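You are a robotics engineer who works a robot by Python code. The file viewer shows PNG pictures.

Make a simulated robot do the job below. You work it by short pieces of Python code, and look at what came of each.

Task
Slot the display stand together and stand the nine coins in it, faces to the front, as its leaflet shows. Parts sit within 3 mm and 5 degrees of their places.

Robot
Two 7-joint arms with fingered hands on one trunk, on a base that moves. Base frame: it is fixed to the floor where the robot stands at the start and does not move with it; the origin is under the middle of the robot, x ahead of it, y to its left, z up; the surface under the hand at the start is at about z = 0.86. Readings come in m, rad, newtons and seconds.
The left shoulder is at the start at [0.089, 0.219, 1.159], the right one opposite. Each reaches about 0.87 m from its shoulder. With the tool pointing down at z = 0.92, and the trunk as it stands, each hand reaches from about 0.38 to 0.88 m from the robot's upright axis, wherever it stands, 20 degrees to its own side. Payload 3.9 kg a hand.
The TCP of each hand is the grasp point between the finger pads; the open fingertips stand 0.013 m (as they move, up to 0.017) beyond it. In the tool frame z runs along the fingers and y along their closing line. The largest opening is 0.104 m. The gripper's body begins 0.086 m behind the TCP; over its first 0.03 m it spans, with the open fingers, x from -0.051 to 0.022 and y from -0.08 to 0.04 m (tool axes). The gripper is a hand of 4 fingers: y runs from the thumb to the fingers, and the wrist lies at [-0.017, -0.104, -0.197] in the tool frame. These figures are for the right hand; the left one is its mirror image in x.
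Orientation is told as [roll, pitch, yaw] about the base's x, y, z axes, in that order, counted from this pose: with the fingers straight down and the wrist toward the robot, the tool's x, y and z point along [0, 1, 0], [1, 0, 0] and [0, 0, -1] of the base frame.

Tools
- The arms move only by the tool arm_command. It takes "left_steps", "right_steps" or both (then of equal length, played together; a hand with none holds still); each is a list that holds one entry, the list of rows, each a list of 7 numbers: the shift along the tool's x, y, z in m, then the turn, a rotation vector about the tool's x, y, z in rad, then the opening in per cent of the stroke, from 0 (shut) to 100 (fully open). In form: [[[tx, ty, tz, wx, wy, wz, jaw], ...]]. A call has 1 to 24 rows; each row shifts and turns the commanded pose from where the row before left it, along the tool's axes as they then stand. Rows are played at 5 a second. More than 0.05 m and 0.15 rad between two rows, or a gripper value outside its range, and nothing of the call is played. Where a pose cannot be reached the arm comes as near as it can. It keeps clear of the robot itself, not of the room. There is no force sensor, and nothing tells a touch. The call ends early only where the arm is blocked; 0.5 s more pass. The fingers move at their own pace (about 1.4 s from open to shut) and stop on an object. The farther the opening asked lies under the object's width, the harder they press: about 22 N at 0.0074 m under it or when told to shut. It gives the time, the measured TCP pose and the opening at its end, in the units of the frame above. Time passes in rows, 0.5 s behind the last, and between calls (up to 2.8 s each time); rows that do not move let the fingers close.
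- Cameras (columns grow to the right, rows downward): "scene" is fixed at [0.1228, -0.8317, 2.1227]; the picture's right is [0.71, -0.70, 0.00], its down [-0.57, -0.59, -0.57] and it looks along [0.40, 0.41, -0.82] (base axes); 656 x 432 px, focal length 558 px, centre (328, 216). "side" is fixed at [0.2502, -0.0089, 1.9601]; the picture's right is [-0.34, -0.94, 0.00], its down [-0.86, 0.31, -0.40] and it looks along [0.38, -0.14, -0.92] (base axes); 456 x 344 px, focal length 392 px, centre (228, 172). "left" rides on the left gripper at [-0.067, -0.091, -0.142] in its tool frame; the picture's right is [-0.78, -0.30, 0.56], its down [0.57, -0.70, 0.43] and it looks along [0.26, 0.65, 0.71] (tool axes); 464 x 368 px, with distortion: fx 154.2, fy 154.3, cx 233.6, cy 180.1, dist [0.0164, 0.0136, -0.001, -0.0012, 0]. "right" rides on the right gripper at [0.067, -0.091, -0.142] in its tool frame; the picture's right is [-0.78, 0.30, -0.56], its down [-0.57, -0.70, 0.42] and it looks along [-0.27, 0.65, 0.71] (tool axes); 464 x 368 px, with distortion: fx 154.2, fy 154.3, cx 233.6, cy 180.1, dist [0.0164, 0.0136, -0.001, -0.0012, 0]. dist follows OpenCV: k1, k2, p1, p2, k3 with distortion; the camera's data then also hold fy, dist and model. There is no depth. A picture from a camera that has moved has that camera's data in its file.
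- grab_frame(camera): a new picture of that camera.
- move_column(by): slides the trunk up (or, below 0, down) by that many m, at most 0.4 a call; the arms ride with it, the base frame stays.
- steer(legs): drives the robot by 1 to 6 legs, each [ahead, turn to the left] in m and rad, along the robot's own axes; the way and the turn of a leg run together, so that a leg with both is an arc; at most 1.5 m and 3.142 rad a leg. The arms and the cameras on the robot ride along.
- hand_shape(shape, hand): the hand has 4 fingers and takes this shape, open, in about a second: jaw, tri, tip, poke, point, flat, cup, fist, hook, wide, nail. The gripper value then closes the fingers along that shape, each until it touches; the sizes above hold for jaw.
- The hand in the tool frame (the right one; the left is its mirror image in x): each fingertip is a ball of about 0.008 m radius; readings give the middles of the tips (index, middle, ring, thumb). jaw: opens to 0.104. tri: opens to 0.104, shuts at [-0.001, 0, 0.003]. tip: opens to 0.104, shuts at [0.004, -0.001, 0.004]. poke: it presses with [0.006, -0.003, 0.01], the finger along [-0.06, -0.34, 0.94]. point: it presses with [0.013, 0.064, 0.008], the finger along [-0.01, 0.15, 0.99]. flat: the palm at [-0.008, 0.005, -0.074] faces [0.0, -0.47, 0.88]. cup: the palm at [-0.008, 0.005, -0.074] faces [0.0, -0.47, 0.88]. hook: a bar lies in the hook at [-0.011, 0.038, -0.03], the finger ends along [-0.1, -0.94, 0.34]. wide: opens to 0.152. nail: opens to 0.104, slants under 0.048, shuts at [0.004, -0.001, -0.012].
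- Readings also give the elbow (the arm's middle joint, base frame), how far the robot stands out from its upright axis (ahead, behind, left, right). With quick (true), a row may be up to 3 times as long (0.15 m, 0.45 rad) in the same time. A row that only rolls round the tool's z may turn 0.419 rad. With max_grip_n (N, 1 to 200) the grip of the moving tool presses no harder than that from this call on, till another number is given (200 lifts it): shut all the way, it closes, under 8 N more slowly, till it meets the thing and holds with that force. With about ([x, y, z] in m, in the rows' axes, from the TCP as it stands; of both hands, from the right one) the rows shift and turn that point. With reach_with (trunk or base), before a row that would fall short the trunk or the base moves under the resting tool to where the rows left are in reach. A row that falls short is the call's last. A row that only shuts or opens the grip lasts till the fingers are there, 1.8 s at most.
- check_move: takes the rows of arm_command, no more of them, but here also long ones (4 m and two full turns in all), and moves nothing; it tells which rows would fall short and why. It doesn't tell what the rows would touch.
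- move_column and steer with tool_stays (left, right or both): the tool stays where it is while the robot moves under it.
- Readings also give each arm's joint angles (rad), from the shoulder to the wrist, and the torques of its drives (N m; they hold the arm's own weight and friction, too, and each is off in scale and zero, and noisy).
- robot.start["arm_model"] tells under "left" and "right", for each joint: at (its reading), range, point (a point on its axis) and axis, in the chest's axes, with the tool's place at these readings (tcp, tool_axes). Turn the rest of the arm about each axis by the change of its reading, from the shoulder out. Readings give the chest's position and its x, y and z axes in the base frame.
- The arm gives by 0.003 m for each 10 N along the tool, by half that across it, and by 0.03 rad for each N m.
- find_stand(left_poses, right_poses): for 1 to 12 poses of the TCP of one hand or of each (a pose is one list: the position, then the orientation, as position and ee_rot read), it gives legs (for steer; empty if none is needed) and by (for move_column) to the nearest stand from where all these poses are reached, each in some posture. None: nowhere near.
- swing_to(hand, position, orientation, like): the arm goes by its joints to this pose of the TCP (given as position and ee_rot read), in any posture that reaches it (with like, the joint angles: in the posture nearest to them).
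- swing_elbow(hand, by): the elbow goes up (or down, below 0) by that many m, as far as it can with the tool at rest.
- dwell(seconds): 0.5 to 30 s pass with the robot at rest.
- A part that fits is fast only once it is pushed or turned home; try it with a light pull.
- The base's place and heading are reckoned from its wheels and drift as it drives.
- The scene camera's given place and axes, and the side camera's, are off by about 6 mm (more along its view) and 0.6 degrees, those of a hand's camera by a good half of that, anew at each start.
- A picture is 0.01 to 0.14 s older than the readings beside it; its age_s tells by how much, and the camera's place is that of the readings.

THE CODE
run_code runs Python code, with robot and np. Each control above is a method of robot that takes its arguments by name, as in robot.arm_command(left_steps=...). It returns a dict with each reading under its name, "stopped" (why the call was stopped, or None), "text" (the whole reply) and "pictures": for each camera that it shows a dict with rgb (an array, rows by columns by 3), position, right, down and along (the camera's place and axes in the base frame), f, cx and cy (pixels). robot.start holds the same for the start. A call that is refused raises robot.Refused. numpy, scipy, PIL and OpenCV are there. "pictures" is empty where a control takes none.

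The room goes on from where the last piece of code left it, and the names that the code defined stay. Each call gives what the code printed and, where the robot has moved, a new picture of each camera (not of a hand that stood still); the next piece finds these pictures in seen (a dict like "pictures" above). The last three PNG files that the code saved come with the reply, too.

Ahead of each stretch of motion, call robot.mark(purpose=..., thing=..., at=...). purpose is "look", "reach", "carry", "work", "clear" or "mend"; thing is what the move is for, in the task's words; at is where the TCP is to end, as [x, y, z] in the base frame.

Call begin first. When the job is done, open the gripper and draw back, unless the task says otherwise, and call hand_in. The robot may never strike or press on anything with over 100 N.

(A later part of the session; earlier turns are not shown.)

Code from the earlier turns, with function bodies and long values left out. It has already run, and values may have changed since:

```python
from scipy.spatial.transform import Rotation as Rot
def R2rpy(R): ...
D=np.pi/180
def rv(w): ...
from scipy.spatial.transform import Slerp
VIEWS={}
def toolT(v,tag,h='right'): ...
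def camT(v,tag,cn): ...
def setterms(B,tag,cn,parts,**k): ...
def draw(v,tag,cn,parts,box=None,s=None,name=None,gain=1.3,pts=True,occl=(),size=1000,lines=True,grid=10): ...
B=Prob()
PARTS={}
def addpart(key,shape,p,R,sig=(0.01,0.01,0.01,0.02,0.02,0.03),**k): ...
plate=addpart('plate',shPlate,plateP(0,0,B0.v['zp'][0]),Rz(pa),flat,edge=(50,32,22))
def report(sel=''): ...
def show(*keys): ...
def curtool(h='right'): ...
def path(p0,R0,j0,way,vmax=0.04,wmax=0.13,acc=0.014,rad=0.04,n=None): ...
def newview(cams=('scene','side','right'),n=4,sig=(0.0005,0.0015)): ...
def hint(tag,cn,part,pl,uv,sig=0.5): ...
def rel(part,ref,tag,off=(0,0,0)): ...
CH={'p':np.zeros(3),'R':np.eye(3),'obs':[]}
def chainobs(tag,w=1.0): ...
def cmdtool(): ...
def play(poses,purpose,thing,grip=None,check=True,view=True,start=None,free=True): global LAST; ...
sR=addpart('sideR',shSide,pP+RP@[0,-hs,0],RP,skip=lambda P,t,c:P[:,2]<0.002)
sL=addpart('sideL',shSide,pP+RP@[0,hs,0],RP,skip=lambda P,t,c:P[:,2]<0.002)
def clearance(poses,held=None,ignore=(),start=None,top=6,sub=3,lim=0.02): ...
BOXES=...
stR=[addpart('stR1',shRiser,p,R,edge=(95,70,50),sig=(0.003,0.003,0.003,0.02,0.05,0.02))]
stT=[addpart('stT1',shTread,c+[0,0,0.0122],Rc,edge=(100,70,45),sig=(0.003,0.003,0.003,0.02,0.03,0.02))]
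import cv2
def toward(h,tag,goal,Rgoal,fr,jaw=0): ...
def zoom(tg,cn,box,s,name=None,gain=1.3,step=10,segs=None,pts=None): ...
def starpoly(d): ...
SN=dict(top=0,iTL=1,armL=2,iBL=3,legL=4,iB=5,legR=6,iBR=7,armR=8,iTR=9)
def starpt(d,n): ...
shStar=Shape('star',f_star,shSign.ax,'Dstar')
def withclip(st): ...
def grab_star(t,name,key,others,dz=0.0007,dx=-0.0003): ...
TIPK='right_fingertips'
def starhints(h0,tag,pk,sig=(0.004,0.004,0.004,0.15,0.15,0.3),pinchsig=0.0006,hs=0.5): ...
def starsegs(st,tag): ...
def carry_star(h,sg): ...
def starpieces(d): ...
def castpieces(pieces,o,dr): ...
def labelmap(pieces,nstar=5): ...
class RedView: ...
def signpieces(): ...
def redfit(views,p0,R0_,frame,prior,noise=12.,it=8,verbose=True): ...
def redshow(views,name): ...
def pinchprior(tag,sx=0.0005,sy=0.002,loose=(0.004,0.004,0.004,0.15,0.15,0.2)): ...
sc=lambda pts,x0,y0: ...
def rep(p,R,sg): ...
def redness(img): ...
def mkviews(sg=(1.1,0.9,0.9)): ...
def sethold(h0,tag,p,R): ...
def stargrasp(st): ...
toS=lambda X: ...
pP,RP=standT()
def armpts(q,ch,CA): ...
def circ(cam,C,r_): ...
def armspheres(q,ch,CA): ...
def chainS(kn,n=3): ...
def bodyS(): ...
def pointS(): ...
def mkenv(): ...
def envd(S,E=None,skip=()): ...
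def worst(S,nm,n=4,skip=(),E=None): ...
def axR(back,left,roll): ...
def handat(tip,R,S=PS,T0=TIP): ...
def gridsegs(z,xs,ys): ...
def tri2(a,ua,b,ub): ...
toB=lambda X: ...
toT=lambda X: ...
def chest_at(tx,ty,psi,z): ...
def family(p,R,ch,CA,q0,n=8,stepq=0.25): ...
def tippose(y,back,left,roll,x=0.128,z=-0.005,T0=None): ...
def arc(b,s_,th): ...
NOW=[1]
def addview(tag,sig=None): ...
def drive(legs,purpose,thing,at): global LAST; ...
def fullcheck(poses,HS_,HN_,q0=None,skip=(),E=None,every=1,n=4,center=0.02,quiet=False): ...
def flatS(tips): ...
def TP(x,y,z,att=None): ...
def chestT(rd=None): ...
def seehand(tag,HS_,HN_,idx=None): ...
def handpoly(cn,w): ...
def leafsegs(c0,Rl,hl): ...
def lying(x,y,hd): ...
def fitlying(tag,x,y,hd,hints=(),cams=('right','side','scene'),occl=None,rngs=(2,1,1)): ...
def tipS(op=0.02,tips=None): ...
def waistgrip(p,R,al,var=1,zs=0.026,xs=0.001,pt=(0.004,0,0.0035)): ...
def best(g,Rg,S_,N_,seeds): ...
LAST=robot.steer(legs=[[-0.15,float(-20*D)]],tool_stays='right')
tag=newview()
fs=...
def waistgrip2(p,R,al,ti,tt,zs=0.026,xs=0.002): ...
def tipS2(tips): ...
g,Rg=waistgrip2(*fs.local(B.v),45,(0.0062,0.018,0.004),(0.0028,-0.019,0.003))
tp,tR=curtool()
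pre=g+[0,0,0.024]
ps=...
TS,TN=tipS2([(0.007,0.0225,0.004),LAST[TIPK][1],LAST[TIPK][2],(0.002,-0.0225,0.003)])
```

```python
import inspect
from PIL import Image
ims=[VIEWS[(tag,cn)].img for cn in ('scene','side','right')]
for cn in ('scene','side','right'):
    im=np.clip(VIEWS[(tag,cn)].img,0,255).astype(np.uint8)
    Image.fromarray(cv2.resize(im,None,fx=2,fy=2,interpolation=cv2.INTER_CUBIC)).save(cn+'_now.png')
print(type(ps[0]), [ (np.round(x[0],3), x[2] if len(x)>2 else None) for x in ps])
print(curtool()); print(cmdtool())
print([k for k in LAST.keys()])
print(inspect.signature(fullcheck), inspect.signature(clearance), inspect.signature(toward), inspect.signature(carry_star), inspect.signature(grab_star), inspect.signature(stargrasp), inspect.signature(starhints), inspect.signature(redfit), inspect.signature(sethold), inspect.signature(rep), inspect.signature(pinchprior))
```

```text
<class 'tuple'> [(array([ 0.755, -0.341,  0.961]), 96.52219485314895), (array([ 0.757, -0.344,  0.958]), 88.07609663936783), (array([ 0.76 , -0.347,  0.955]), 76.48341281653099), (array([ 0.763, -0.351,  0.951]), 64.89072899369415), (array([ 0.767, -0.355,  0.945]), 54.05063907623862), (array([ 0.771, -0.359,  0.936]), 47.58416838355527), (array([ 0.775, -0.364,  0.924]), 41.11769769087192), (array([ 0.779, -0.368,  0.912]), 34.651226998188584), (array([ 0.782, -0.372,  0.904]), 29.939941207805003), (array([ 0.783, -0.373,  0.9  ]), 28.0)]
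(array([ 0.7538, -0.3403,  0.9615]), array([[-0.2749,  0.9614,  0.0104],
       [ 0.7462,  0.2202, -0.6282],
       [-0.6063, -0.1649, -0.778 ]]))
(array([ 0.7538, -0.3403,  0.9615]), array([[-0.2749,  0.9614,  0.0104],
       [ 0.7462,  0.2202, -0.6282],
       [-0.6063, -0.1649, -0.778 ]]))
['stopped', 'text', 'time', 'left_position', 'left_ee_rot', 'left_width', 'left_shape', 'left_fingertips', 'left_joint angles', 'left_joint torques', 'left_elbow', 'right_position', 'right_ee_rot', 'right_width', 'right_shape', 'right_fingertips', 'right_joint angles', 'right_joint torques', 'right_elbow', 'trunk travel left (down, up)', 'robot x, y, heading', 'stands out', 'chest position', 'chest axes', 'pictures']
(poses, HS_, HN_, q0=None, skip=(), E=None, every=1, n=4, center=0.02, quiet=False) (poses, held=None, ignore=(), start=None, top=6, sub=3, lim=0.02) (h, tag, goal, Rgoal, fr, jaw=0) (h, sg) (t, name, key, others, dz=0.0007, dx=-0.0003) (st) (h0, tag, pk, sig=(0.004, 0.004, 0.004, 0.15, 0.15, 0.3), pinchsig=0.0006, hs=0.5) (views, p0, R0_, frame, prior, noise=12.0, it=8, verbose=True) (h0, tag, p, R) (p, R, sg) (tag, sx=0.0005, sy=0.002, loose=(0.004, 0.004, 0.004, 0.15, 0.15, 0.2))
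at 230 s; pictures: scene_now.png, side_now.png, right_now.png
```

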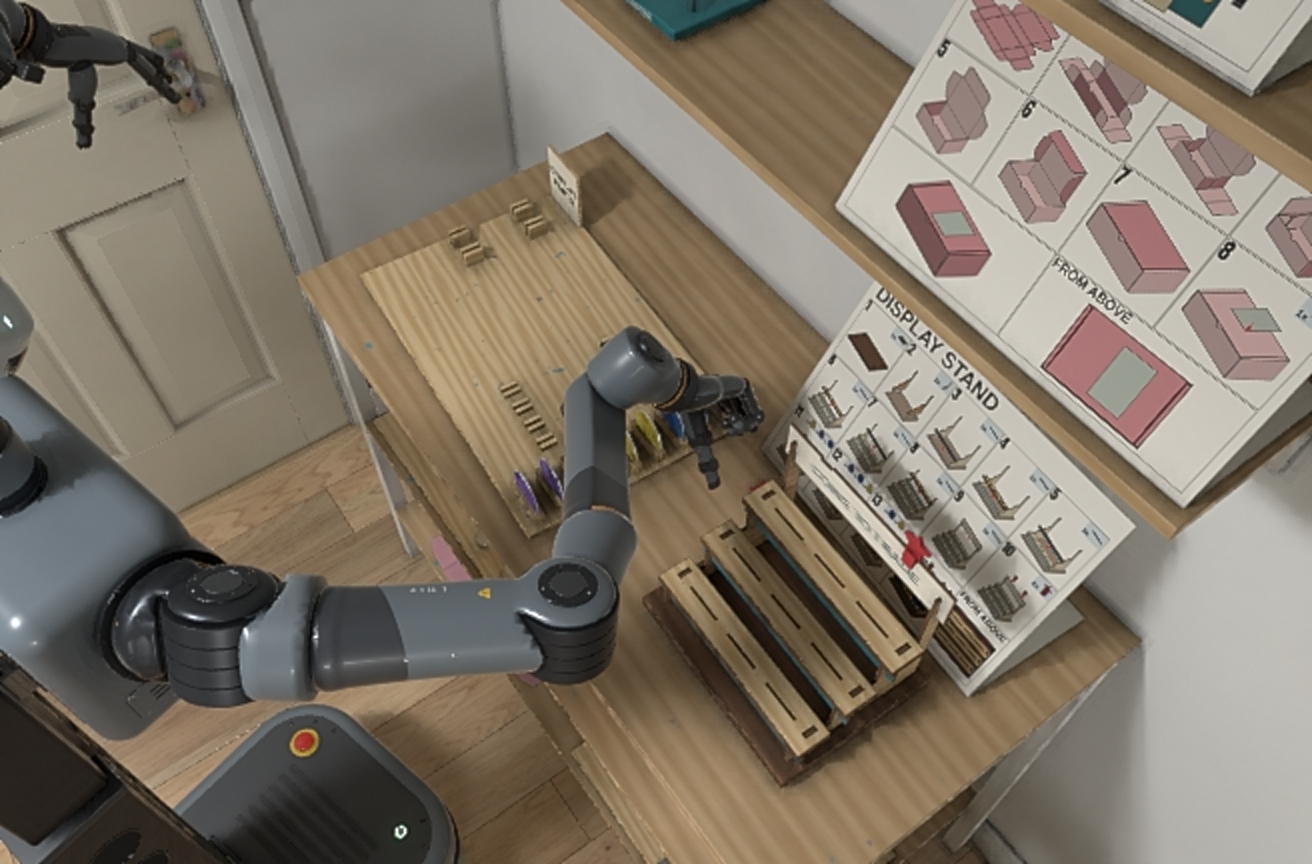

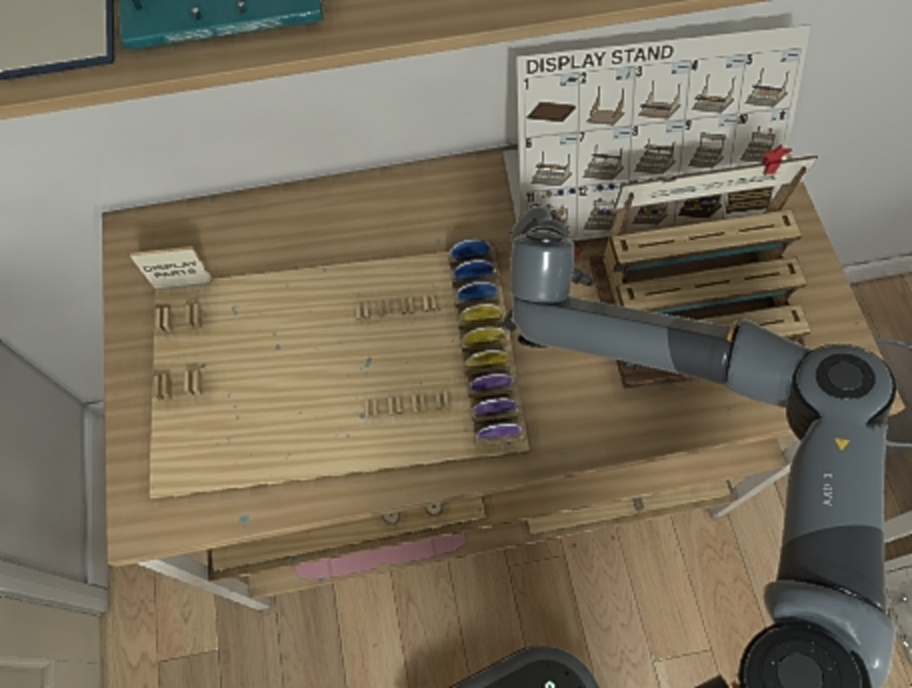

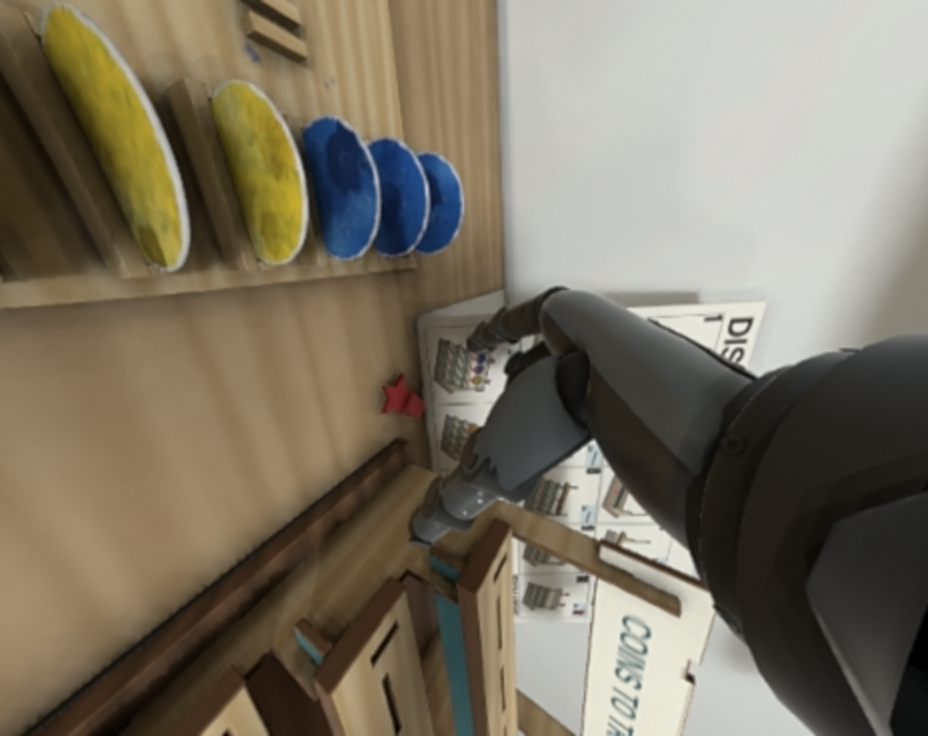

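```python
tg_=play(ps,'mend','fallen star topper')
print(tg_)
if tg_: tag=tg_
print(LAST[TIPK], LAST['right_width'], np.round(LAST['right_joint angles'],2))
im=np.clip(VIEWS[(tag,'right')].img,0,255).astype(np.uint8)
Image.fromarray(cv2.resize(im,None,fx=2,fy=2,interpolation=cv2.INTER_CUBIC)).save('right_now.png')
```

```text
t 232.8 stopped None pos [0.7838, -0.3724, 0.9023] rpy [-44.6  -4.8  27. ] w 0.0285 
 q [0.888, 1.138, -1.361, 1.506, 0.11, -0.806, 0.829] elbow [0.3465, -0.4863, 1.1636] chest z 1.2243 
 tau [14.77, 6.92, 10.34, 0.44, -1.17, -0.27, 0.04] 
 tips [[0.0092, 0.0204, 0.0032], [-0.0101, -0.004, -0.0457], [-0.0297, -0.0077, -0.0539], [-0.0003, -0.0213, 0.0027]]
["right joints allow a turn about the tool's z of: [2.094, -1.92]"]
v89 10 rows; off goal mm [1.37 1.52 2.4 ] deg [ 0.09 -0.13  0.2 ]
v89
[[0.0092, 0.0204, 0.0032], [-0.0101, -0.004, -0.0457], [-0.0297, -0.0077, -0.0539], [-0.0003, -0.0213, 0.0027]] 0.0285 [ 0.89  1.14 -1.36  1.51  0.11 -0.81  0.83]
at 233 s; pictures: scene, right, side, right_now.png
```

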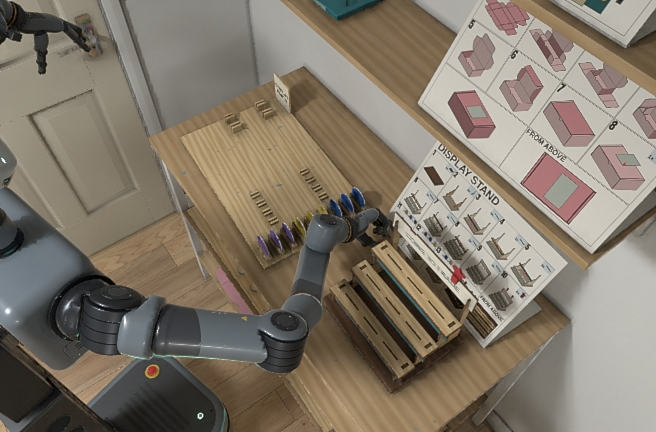

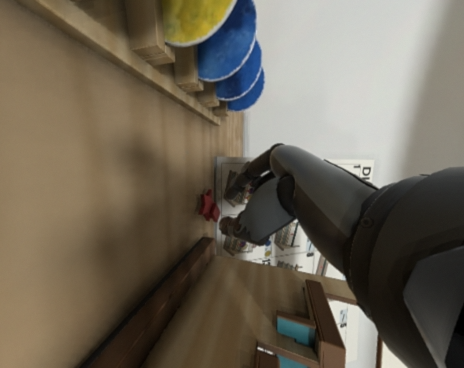

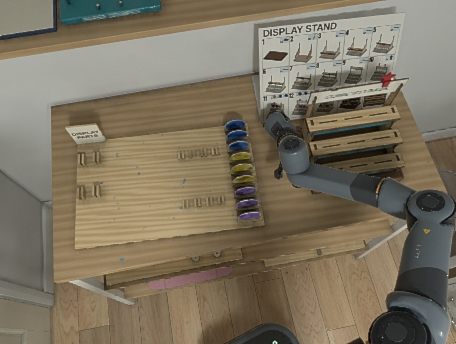

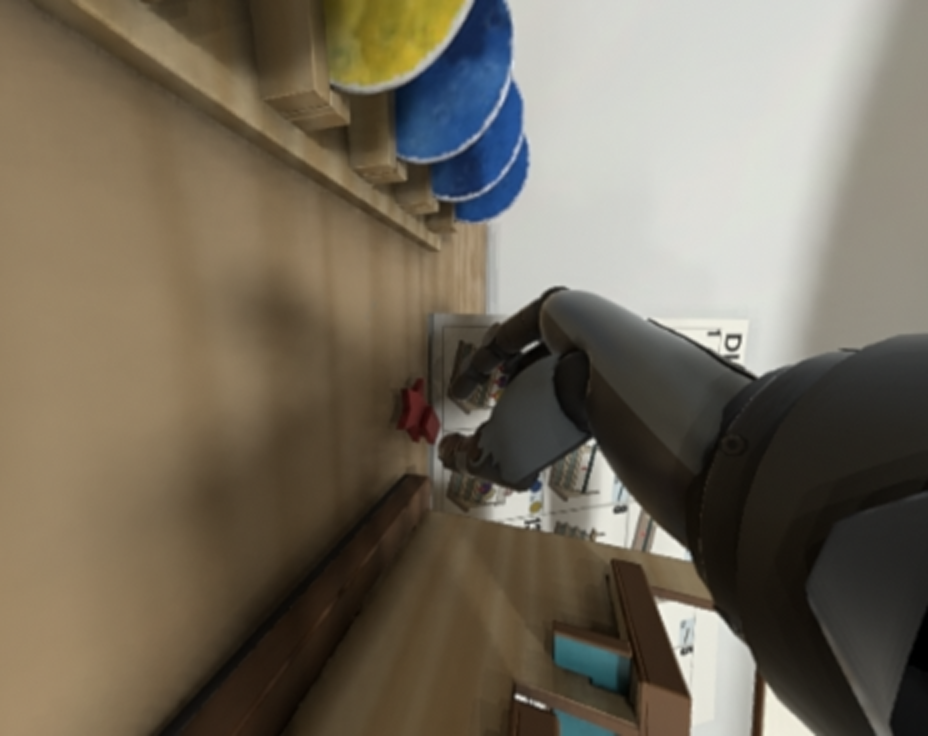

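```python
p_,R_=fs.local(B.v); print((toS(p_)*1000).round(1))
z_=RP.T@R_[:,2]; hd_=np.arctan2(z_[1],z_[0])/D
xs_=toS(p_)*1000
fs2=fitlying(tag,xs_[0],xs_[1],hd_,cams=('right',))
```

```text
[127.  159.1  -9.2]
[128.8 159.1 -10.7] heading 130.2 waist [112.1 179.  -10.3]
fallen@v89 [ 797.7 -395.4  867.2] rot [ 0.89  0.83 -0.46] sd [0.85 0.62 0.43] [0.35 0.28 0.4 ]
(st, tag)
at 233 s; pictures: none, as the robot has not moved
```

```python
tips_=np.array(LAST[TIPK])
g,Rg=waistgrip2(*fs2.local(B.v),45,tips_[0],tips_[3])
pc,Rc=curtool()
print('cur',pc, 'goal',g, (RP.T@(g-pc)*1000).round(1))
from scipy.spatial.transform import Rotation as Rot
print('rot diff',Rot.from_matrix(Rc.T@Rg).as_rotvec()/D)
for k in (0,3): print('tip now',(toS(pc+Rc@tips_[k])*1000).round(1),'goal',(toS(g+Rg@tips_[k])*1000).round(1))
cam_=camT(B.v,tag,'right')
zoom(tag,'right',(185,175,255,245),12,'z1.png',gain=1.8,segs=starsegs(fs2,tag),pts=[cam_.proj(pc+Rc@tips_[k]) for k in (0,3)]+[cam_.proj(g+Rg@tips_[k]) for k in (0,3)])
zoom(tag,'right',(185,175,255,245),12,'z2.png',gain=1.8)
print(np.array(starpoly(B.v['Dstar']))*1000, B.v['Dstar'])
```

```text
cur [ 0.7845 -0.3725  0.9021] goal [ 0.7846 -0.3743  0.8747] [  0.4  -1.8 -27.4]
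rot diff [0.082  0.4896 7.2376]
tip now [126.3 195.5  17.3] goal [128.4 192.7  -8.2]
tip now [ 96.3 165.2  20.7] goal [ 95.7 165.1  -8.5]
[[ -0.      51.909 ]
 [ -5.9225  40.0318]
 [-19.0486  38.0694]
 [ -9.5829  28.7665]
 [-11.7727  15.6764]
 [ -0.      21.8041]
 [ 11.7727  15.6764]
 [  9.5829  28.7665]
 [ 19.0486  38.0694]
 [  5.9225  40.0318]] [0.0079 0.008  0.0226 0.0028 0.0097 0.0023 0.0319 0.02   0.0101]
at 233 s; pictures: z1.png, z2.png
```

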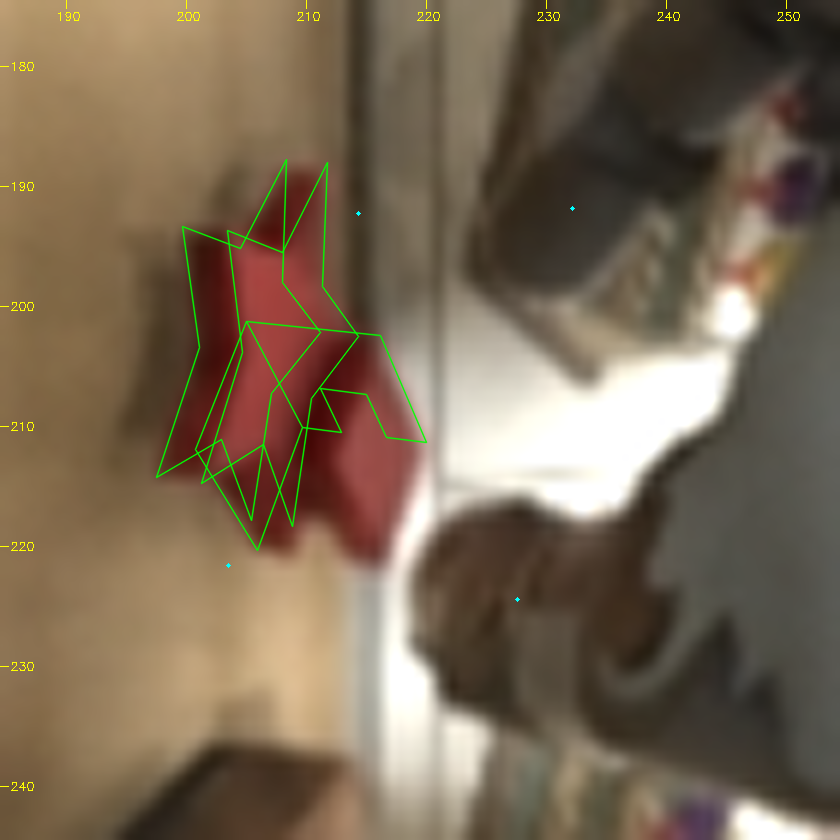

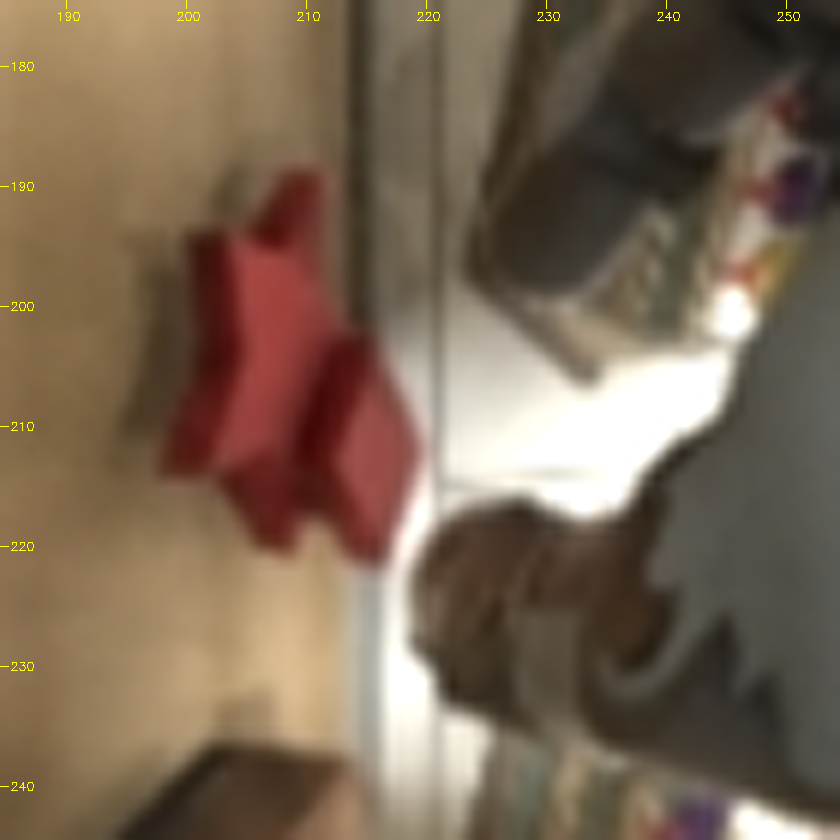

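```python
S_,N_=tipS2(tips_)
def at_(p,R,S): 
    S=S.copy(); S[:,:3]=p+S[:,:3]@R.T; return S
print('now',worst(at_(pc,Rc,S_),N_,8))
g,Rg=waistgrip2(*fs2.local(B.v),45,tips_[0],tips_[3],xs=0.0015)
print('goal',worst(at_(g,Rg,S_),N_,10))
print(ps[-1][0], LAST['right_position'], cmdtool()[0])
print(LAST['text'][:1500])
```

```text
now ttip-plate 25; itip-table 26; thumb-plate 27; itip-leaflet 28; index-leaflet 30; ttip-table 30; index-table 30; thumb-table 32
goal ttip-table -0; itip-table 0; thumb-table 2; index-table 4; itip-leaflet 13; index-leaflet 15; ttip-plate 17; thumb-plate 19; curl-table 32; cam-coins 34
[ 0.7835 -0.3732  0.9005] [0.7838, -0.3724, 0.9023] [ 0.7841 -0.3728  0.9013]
time: 232.8
left_position: [0.4359, 0.4045, 1.2287]
left_ee_rot: [0.0, 0.003, 0.101]
left_width: 0.1039
left_shape: jaw
left_fingertips: [[-0.0123, 0.0581, 0.0033], [0.0112, 0.0595, 0.0045], [0.035, 0.06, -0.0007], [-0.0002, -0.0608, 0.001]]
left_joint angles: [0.084, 1.316, 0.665, 2.15, 1.429, -1.761, 0.428]
left_joint torques: [5.57, 11.04, 4.99, -1.48, -1.2, 0.85, -0.21]
left_elbow: [0.0875, 0.4436, 1.1692]
right_position: [0.7838, -0.3724, 0.9023]
right_ee_rot: [-0.779, -0.084, 0.472]
right_width: 0.0285
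right_shape: tip
right_fingertips: [[0.0092, 0.0204, 0.0032], [-0.0101, -0.004, -0.0457], [-0.0297, -0.0077, -0.0539], [-0.0003, -0.0213, 0.0027]]
right_joint angles: [0.888, 1.138, -1.361, 1.506, 0.11, -0.806, 0.829]
right_joint torques: [14.77, 6.92, 10.34, 0.44, -1.17, -0.27, 0.04]
right_elbow: [0.3465, -0.4863, 1.1636]
right joints allow a turn about the tool's z of: [2.094, -1.92]
trunk travel left (down, up): [-0.677, 0.263]
robot x, y, heading: [0.0382, -0.0724, 0.114]
stands out: [0.743, 0.241, 0.578, 0.516]
chest position: [0.0415, -0.0716, 1.2243]
chest axes: [[0.9936, 0.1129, -0.0001], [-0.1129, 0.9936, -0.0001], [0.0001, 0.0001, 1.0]]
at 233 s; pictures: none, as the robot has not moved
```

```python
g,Rg=waistgrip2(*fs2.local(B.v),45,tips_[0],tips_[3],xs=0.0012)
pc,Rc=curtool()
from scipy.spatial.transform import Slerp
def slerp(Ra,Rb,f): return Ra@Rot.from_rotvec(Rot.from_matrix(Ra.T@Rb).as_rotvec()*f).as_matrix()
up=np.array([0,0,1.])
ps=[]
for fz,fx in ((0.2,0.35),(0.45,0.8),(0.7,1),(0.88,1),(1,1)):
    q_=pc+(g-pc)*fx; q_[2]=pc[2]+(g[2]-pc[2])*fz
    ps.append((q_,slerp(Rc,Rg,fx),28.0))
tg_=play(ps,'mend','fallen star topper')
if tg_: tag=tg_
tips_=np.array(LAST[TIPK]); pc,Rc=curtool()
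for k in (0,3): print('tip now',(toS(pc+Rc@tips_[k])*1000).round(1))
cam_=camT(B.v,tag,'right')
zoom(tag,'right',(190,175,260,245),12,'z1.png',gain=1.8,segs=starsegs(fs2,tag),pts=[cam_.proj(pc+Rc@tips_[k]) for k in (0,3)])
zoom(tag,'right',(190,175,260,245),12,'z2.png',gain=1.8)
```

```text
t 234.3 stopped None pos [0.7839, -0.3742, 0.8754] rpy [-43.5  -9.5  21.9] w 0.0286 
 q [0.826, 1.065, -1.346, 1.419, -0.028, -0.834, 1.011] elbow [0.3439, -0.4747, 1.1418] chest z 1.2253 
 tau [13.03, 5.91, 8.31, 0.43, -0.19, -0.2, 0.14] 
 tips [[0.0094, 0.0216, 0.0037], [-0.0114, -0.0034, -0.0463], [-0.0297, -0.0077, -0.0539], [-0.0014, -0.023, 0.0025]]
["right joints allow a turn about the tool's z of: [1.745, -1.92]"]
v90 5 rows; off goal mm [-0.8   1.11  1.32] deg [-0.17  0.28  0.38]
tip now [128.4 193.4  -8.8]
tip now [ 93.4 163.6  -8. ]
at 234 s; pictures: scene, right, side, z1.png, z2.png
```

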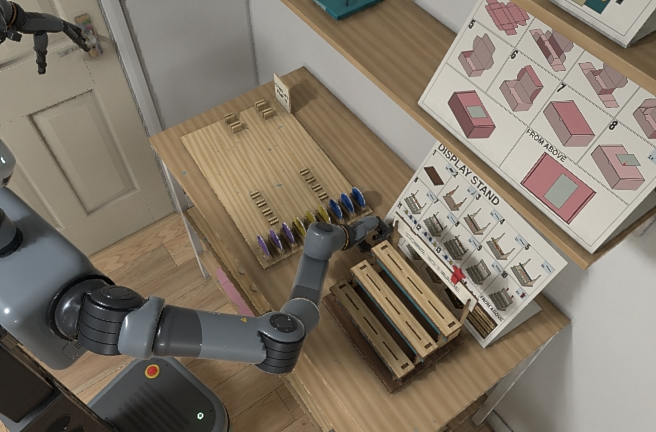

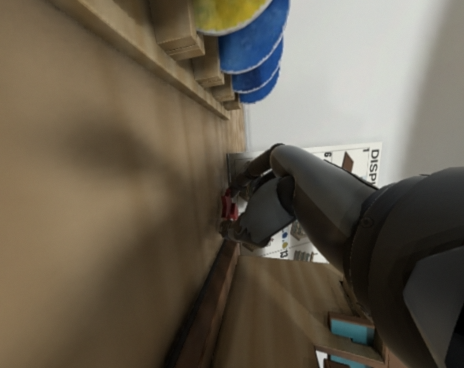

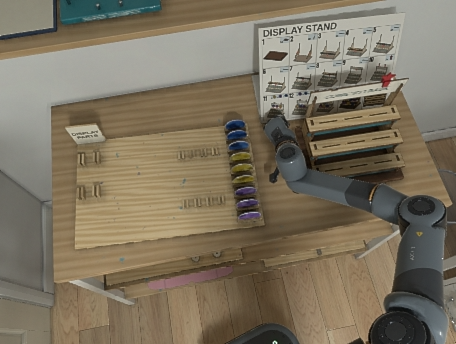

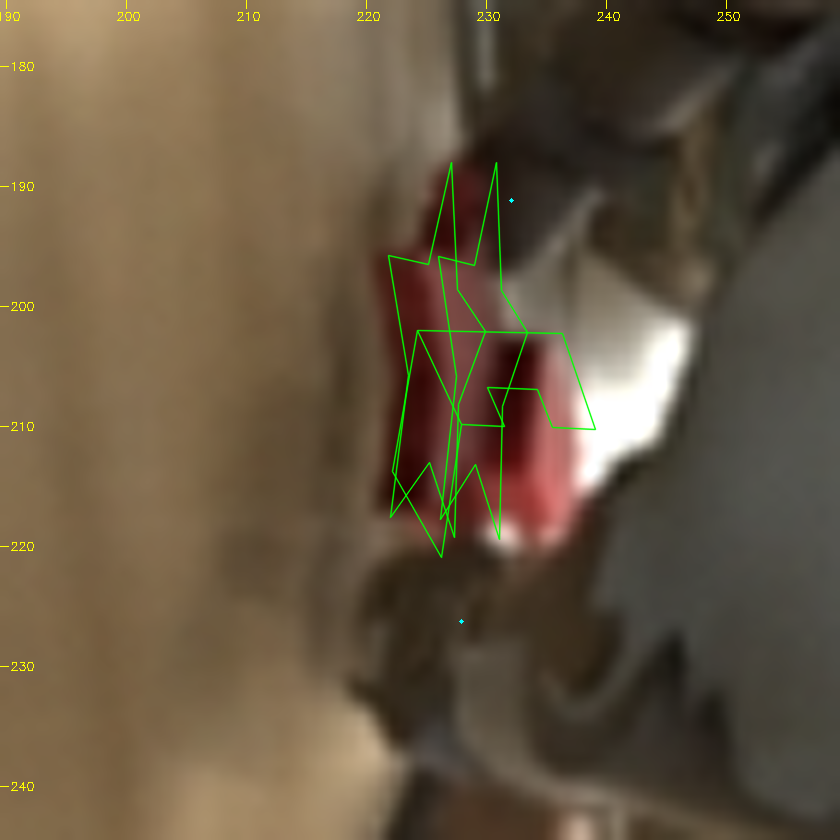

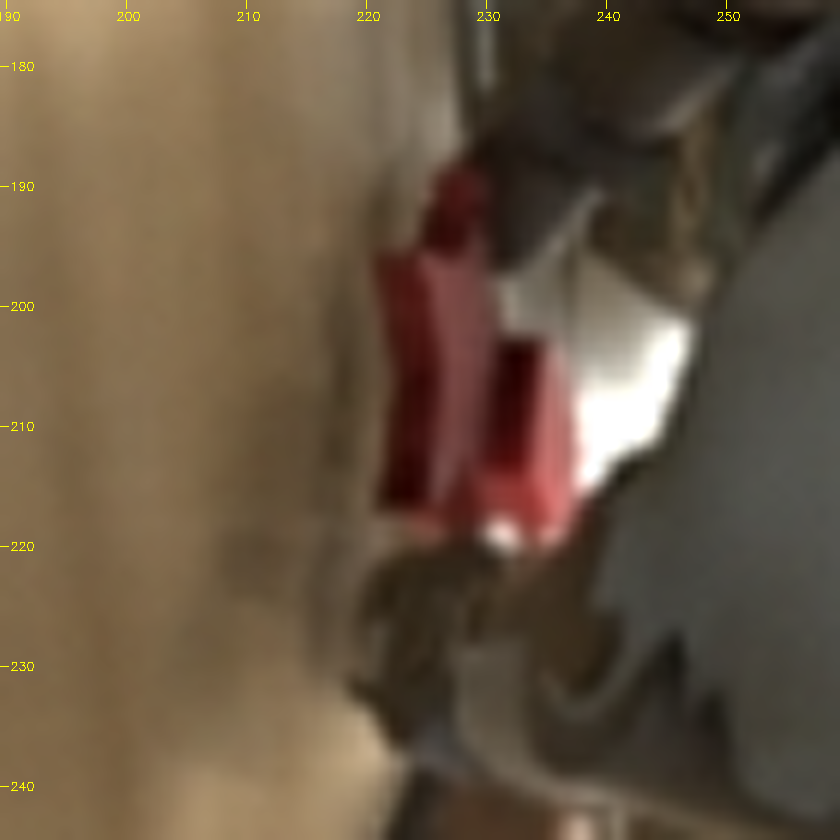

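```python
p_,R_=fs2.local(B.v); xs_=toS(p_)*1000
print(B.priors.get('fallen@v89') if hasattr(B,'priors') else [a for a in dir(B) if not a.startswith('_')])
cam_=camT(B.v,tag,'right')
# direct: plate edges picked in v90 (near-side points) and v89
from scipy.optimize import least_squares
P2=np.array(starpoly(B.v['Dstar'])); th=B.v['Dstar'][5]
picks=[('v90',0,-1,(220.8,195.7)),('v90',0,1,(225.0,195.7)),('v90',2,-1,(220.9,217.0)),('v90',2,1,(225.3,216.7)),
       ('v89',0,-1,(200.3,193.8)),('v89',0,1,(204.2,194.0)),('v89',2,-1,(197.9,214.0)),('v89',2,1,(202.2,213.2)),('v89',8,1,(211.8,188.5))]
for tg,i,sx,uv in picks:
    print(tg,i,sx,uv,camT(B.v,tg,'right').proj(p_+R_@[sx*th,*P2[i]]).round(1))
```

```text
['C', 'add', 'idx', 'prior', 'rms', 'sd', 'solve', 'term', 'terms', 'v']
v90 0 -1 (220.8, 195.7) [221.9 195.8]
v90 0 1 (225.0, 195.7) [226.  195.8]
v90 2 -1 (220.9, 217.0) [222.1 217.6]
v90 2 1 (225.3, 216.7) [226.2 217.8]
v89 0 -1 (200.3, 193.8) [199.7 193.4]
v89 0 1 (204.2, 194.0) [203.4 193.7]
v89 2 -1 (197.9, 214.0) [197.6 214.3]
v89 2 1 (202.2, 213.2) [201.3 214.8]
v89 8 1 (211.8, 188.5) [211.8 188.1]
at 234 s; pictures: none, as the robot has not moved
```

```python
pc,Rc=cmdtool()
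ps=[(pc-up*0.0015,Rc,28.0),(pc-up*0.0025,Rc,28.0)]
tg_=play(ps,'mend','fallen star topper',start=(pc,Rc))
if tg_: tag=tg_
tips_=np.array(LAST[TIPK]); pc,Rc=curtool()
for k in (0,3): print('tip now',(toS(pc+Rc@tips_[k])*1000).round(1))
cam_=camT(B.v,tag,'right')
zoom(tag,'right',(190,175,260,245),12,'z1.png',gain=1.8,segs=starsegs(fs2,tag),pts=[cam_.proj(pc+Rc@tips_[k]) for k in (0,3)])
zoom(tag,'right',(190,175,260,245),12,'z2.png',gain=1.8)
```

```text
t 235.0 stopped None pos [0.7842, -0.374, 0.8754] rpy [-43.7  -9.4  21.9] w 0.0284 
 q [0.827, 1.061, -1.346, 1.415, -0.026, -0.834, 1.007] elbow [0.3478, -0.4735, 1.1432] chest z 1.2251 
 tau [12.09, 5.71, 7.15, 0.34, 0.21, 0.03, 0.3] 
 tips [[0.0094, 0.0216, 0.0037], [-0.0114, -0.0034, -0.0463], [-0.0297, -0.0077, -0.0539], [-0.0014, -0.023, 0.0025]]
["right joints allow a turn about the tool's z of: [1.745, -1.92]"]
v91 2 rows; off goal mm [0.27 1.38 4.06] deg [-0.22  0.19  0.28]
tip now [128.7 193.5  -8.8]
tip now [ 93.7 163.8  -8. ]
at 235 s; pictures: scene, side, z1.png, z2.png
```

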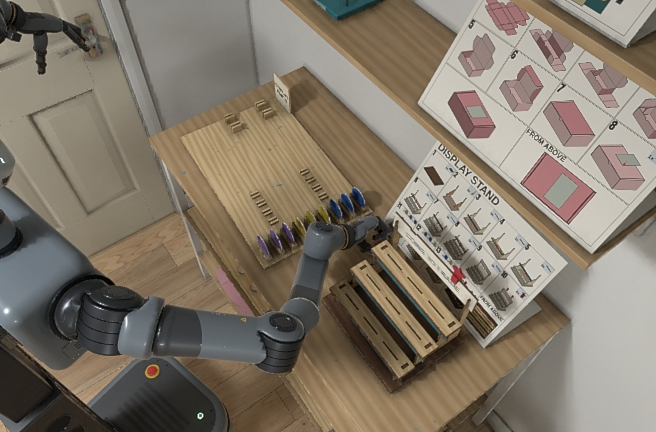

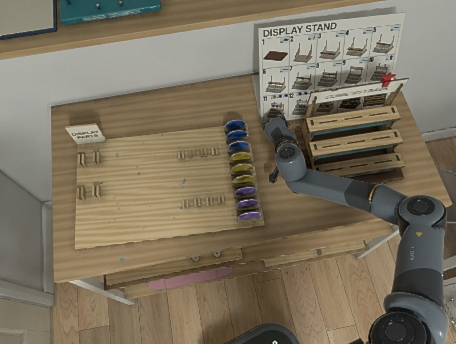

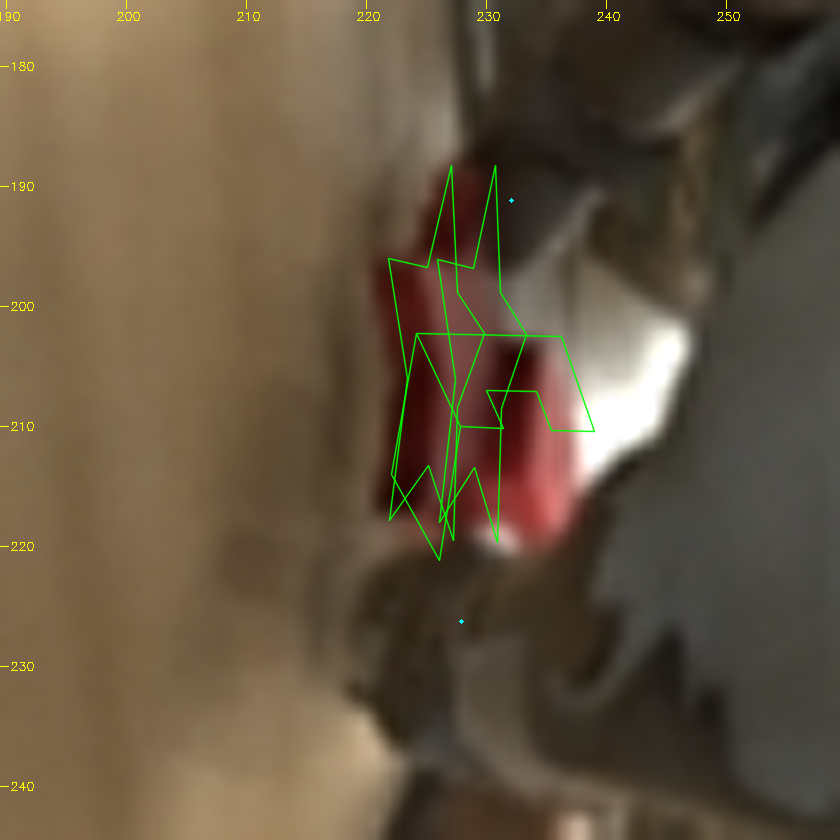

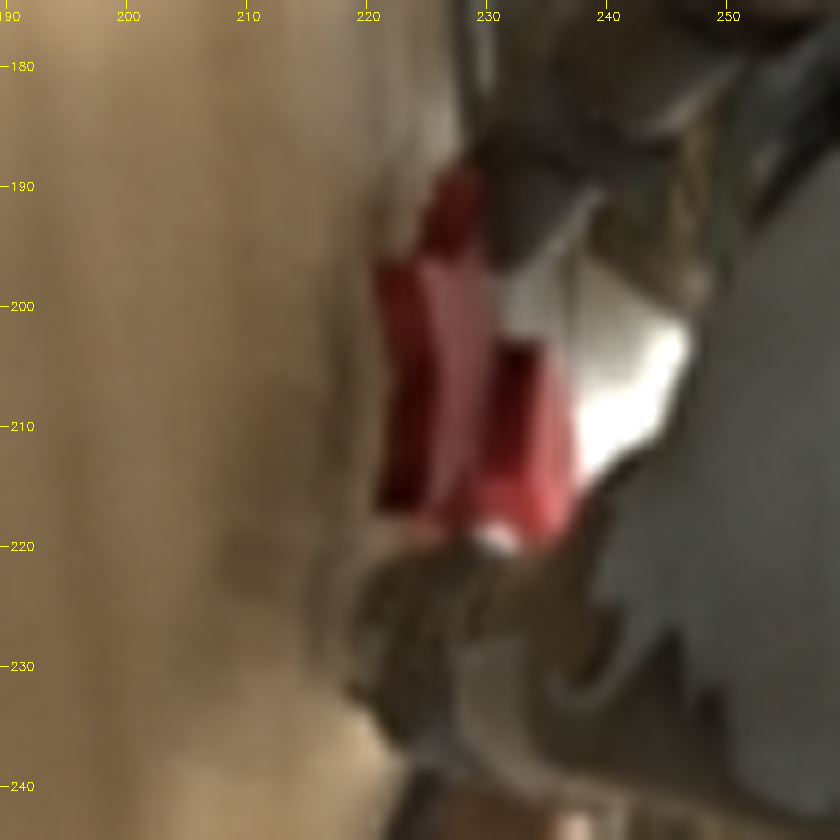

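```python
pc,Rc=cmdtool()
ps=[(pc+up*0.003,Rc,28.0),(pc+up*0.003,Rc,0.0)]
tg_=play(ps,'mend','fallen star topper',start=(pc,Rc),grip=12)
if tg_: tag=tg_
tips_=np.array(LAST[TIPK]); pc,Rc=curtool()
for k in (0,3): print('tip now',(toS(pc+Rc@tips_[k])*1000).round(1))
cam_=camT(B.v,tag,'right')
zoom(tag,'right',(190,175,260,245),12,'z1.png',gain=1.8,segs=starsegs(fs2,tag),pts=[cam_.proj(pc+Rc@tips_[k]) for k in (0,3)])
zoom(tag,'right',(190,175,260,245),12,'z2.png',gain=1.8)
```

```text
t 236.1 stopped None pos [0.7843, -0.374, 0.8756] rpy [-43.5  -9.6  22.1] w 0.0165 
 q [0.824, 1.065, -1.342, 1.421, -0.031, -0.834, 1.012] elbow [0.3443, -0.4765, 1.1425] chest z 1.2247 
 tau [12.38, 6.0, 8.2, 0.42, -0.51, -0.22, 0.09] 
 tips [[0.0086, 0.0136, 0.004], [-0.0114, -0.0034, -0.0463], [-0.0297, -0.0077, -0.0539], [-0.0013, -0.0174, 0.0034]]
["right joints allow a turn about the tool's z of: [1.745, -1.92]"]
v92 2 rows; off goal mm [0.02 0.78 1.13] deg [ 0.01 -0.09  0.29]
tip now [122.2 188.2  -9.1]
tip now [ 98.7 165.8  -7.2]
at 236 s; pictures: scene, right, side, z1.png, z2.png
```

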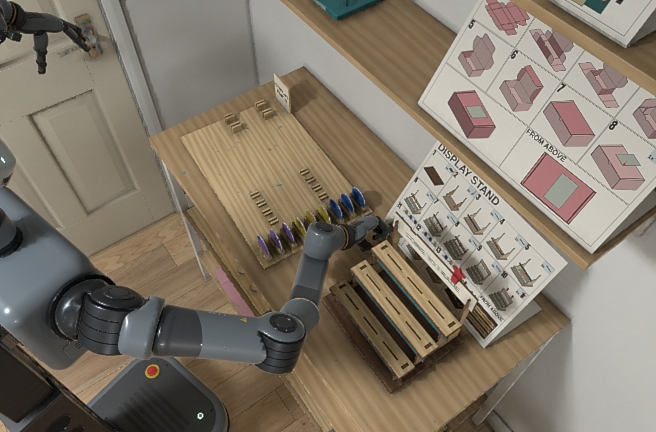

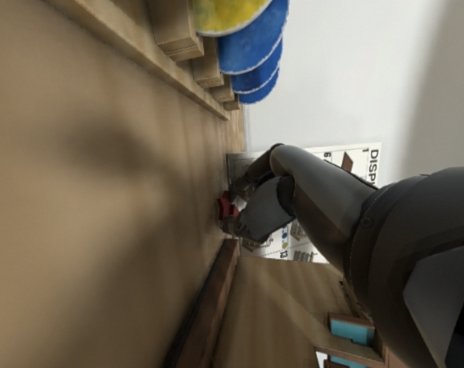

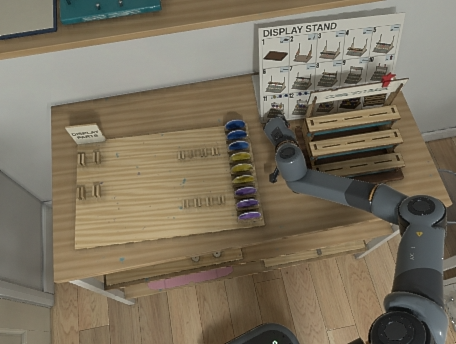

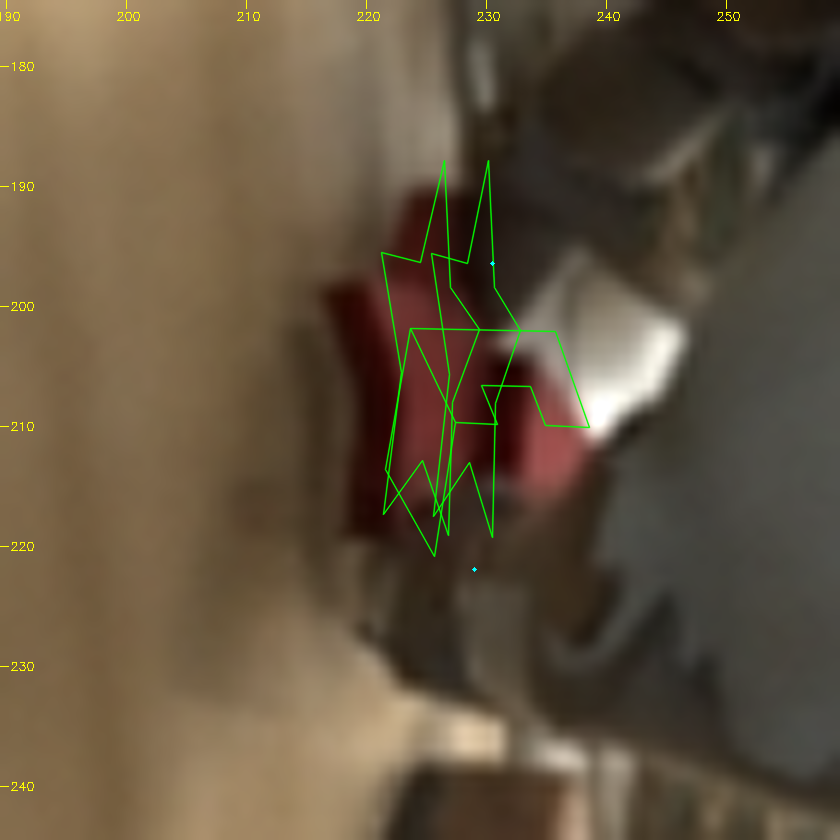

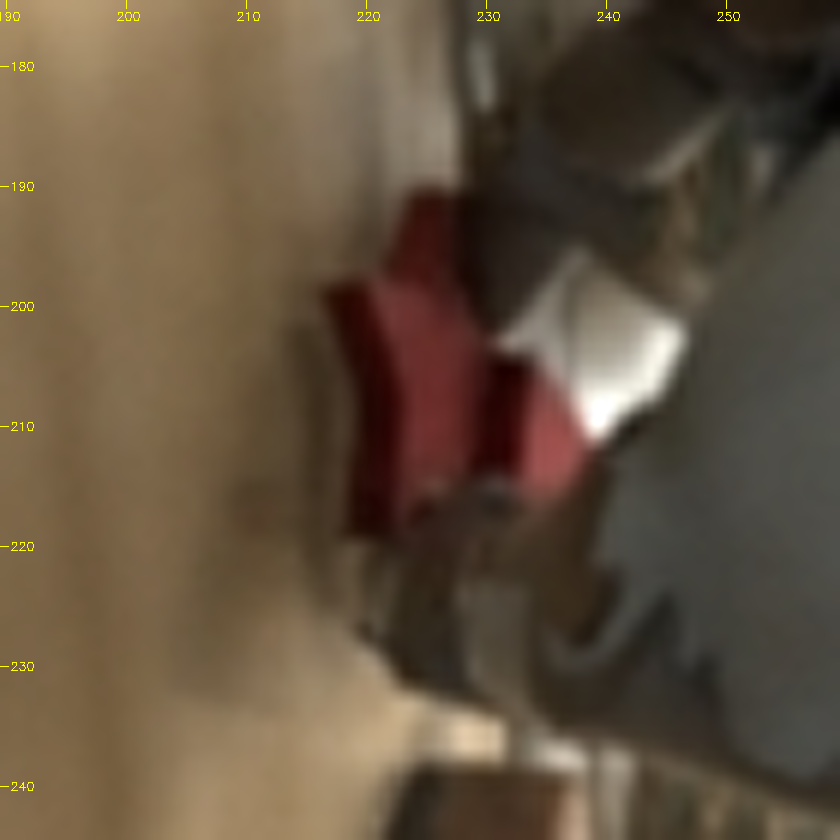

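```python
pc,Rc=cmdtool()
ps=[(pc+up*z_,Rc,0.0) for z_ in (0.003,0.008,0.013)]
tg_=play(ps,'mend','fallen star topper',start=(pc,Rc))
if tg_: tag=tg_
tips_=np.array(LAST[TIPK]); pc,Rc=curtool()
for k in (0,3): print('tip now',(toS(pc+Rc@tips_[k])*1000).round(1))
cam_=camT(B.v,tag,'right')
zoom(tag,'right',(190,175,260,245),12,'z2.png',gain=2.2)
```

```text
t 237.1 stopped None pos [0.7832, -0.3764, 0.8847] rpy [-43.5  -9.6  21.9] w 0.0155 
 q [0.833, 1.087, -1.335, 1.452, -0.003, -0.845, 0.988] elbow [0.3428, -0.4812, 1.1488] chest z 1.2247 
 tau [15.29, 6.43, 9.96, 0.24, -1.03, -0.3, 0.03] 
 tips [[0.0086, 0.0136, 0.004], [-0.011, -0.0037, -0.0564], [-0.03, -0.0062, -0.0632], [-0.0001, -0.0182, 0.0025]]
["right joints allow a turn about the tool's z of: [1.92, -1.92]"]
v93 3 rows; off goal mm [ 0.58 -0.52 -2.11] deg [0.1  0.23 0.27]
tip now [122.9 187.    0.8]
tip now [ 97.9 165.5   2.4]
at 237 s; pictures: scene, right, side, z2.png
```

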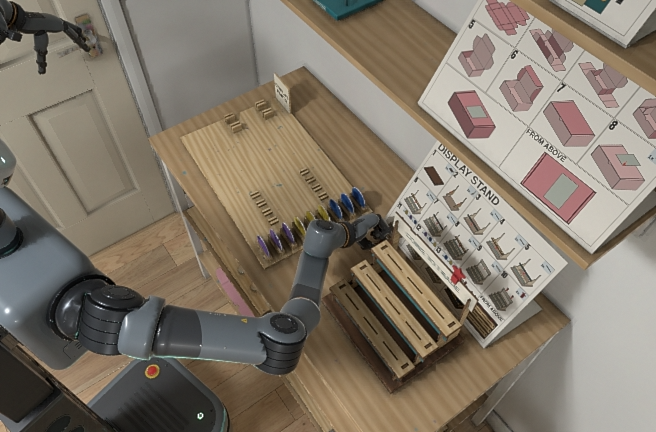

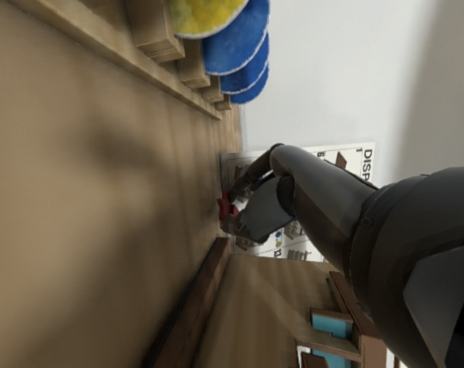

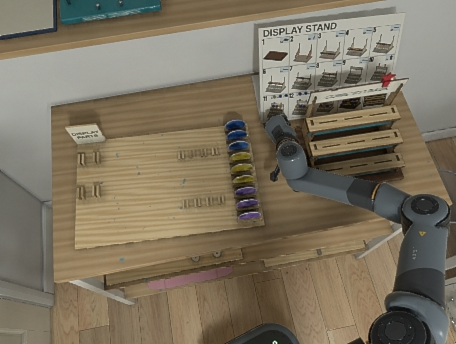

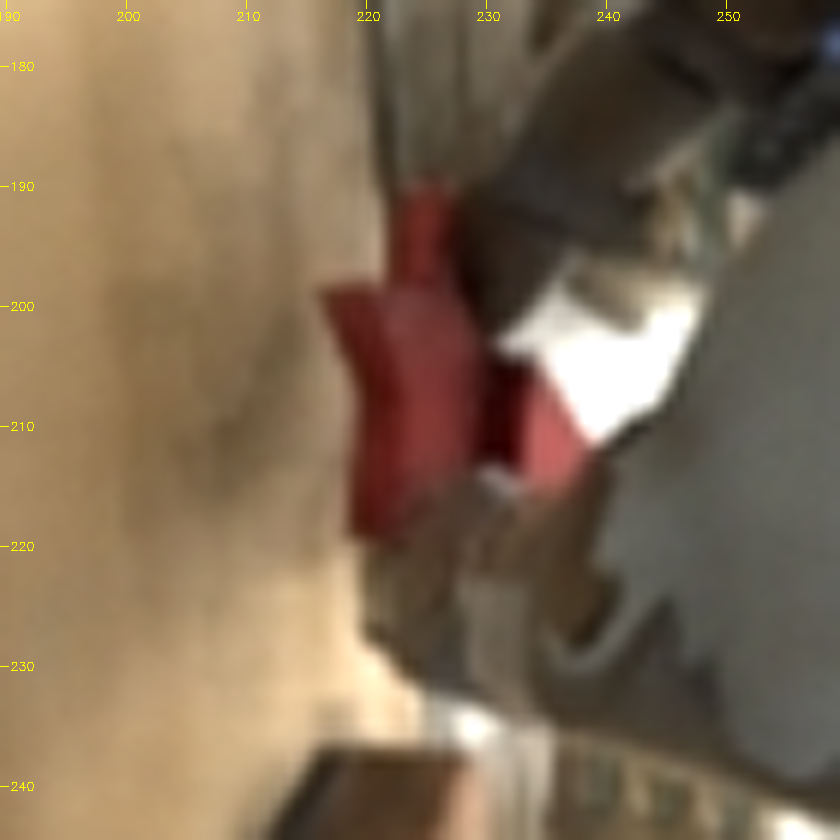

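```python
print(SN)
def waisthints(h0,tag,pk,p0=None,R0_=None,sig=(0.005,0.005,0.005,0.3,0.3,0.3),hs=0.5,extra=()):
    key='stA@'+tag
    while key in PARTS: key+='x'
    if p0 is None: p0,R0_=h0.local(B.v)
    h_=addpart(key,shStar,p0,R0_,sig,held=True,edge=(170,55,60)); withclip(h_)
    tips=np.array(VIEWS[(tag,'right')].read[TIPK])
    def pinch(v):
        p,R=h_.local(v); L=(tips-p)@R
        return np.array([((L[0,0]+L[3,0])/2-0.003)/0.002,((L[0,2]+L[3,2])/2-0.026)/0.0012,(L[0,2]-L[3,2])/0.003,(L[0,1]+L[3,1])/2/0.0015])
    B.term(pinch,[key],'prior')
    for n,uv in pk.items(): hint(tag,'right',h_,starpt(B.v['Dstar'],n),np.array(uv),hs)
    for cn,n,uv in extra: hint(tag,cn,h_,starpt(B.v['Dstar'],n),np.array(uv),hs)
    B.solve(free=[key]); p,R=h_.local(B.v); cam=camT(B.v,tag,'right'); P_,R_=h_.T(B.v,tag)
    print('hold',(p*1000).round(1),(Rot.from_matrix(Rw0.T@R).as_rotvec()/D).round(1),'tips in star',((tips-p)@R*1000).round(1)[[0,3]].tolist())
    print({n:(cam.proj(P_+R_@starpt(B.v['Dstar'],n))-uv).round(1).tolist() for n,uv in pk.items()}); return h_
tp_,tR_=toolT(B.v,'v92'); p_,R_=fs2.local(B.v); pw0,Rw0=tR_.T@(p_-tp_),tR_.T@R_
print(pw0,Rw0)
```

```text
{'top': 0, 'iTL': 1, 'armL': 2, 'iBL': 3, 'legL': 4, 'iB': 5, 'legR': 6, 'iBR': 7, 'armR': 8, 'iTR': 9}
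[-0.012   0.0039  0.0234] [[-0.6895  0.2188  0.6904]
 [ 0.1646  0.9757 -0.1449]
 [-0.7053  0.0138 -0.7087]]
at 237 s; pictures: none, as the robot has not moved
```

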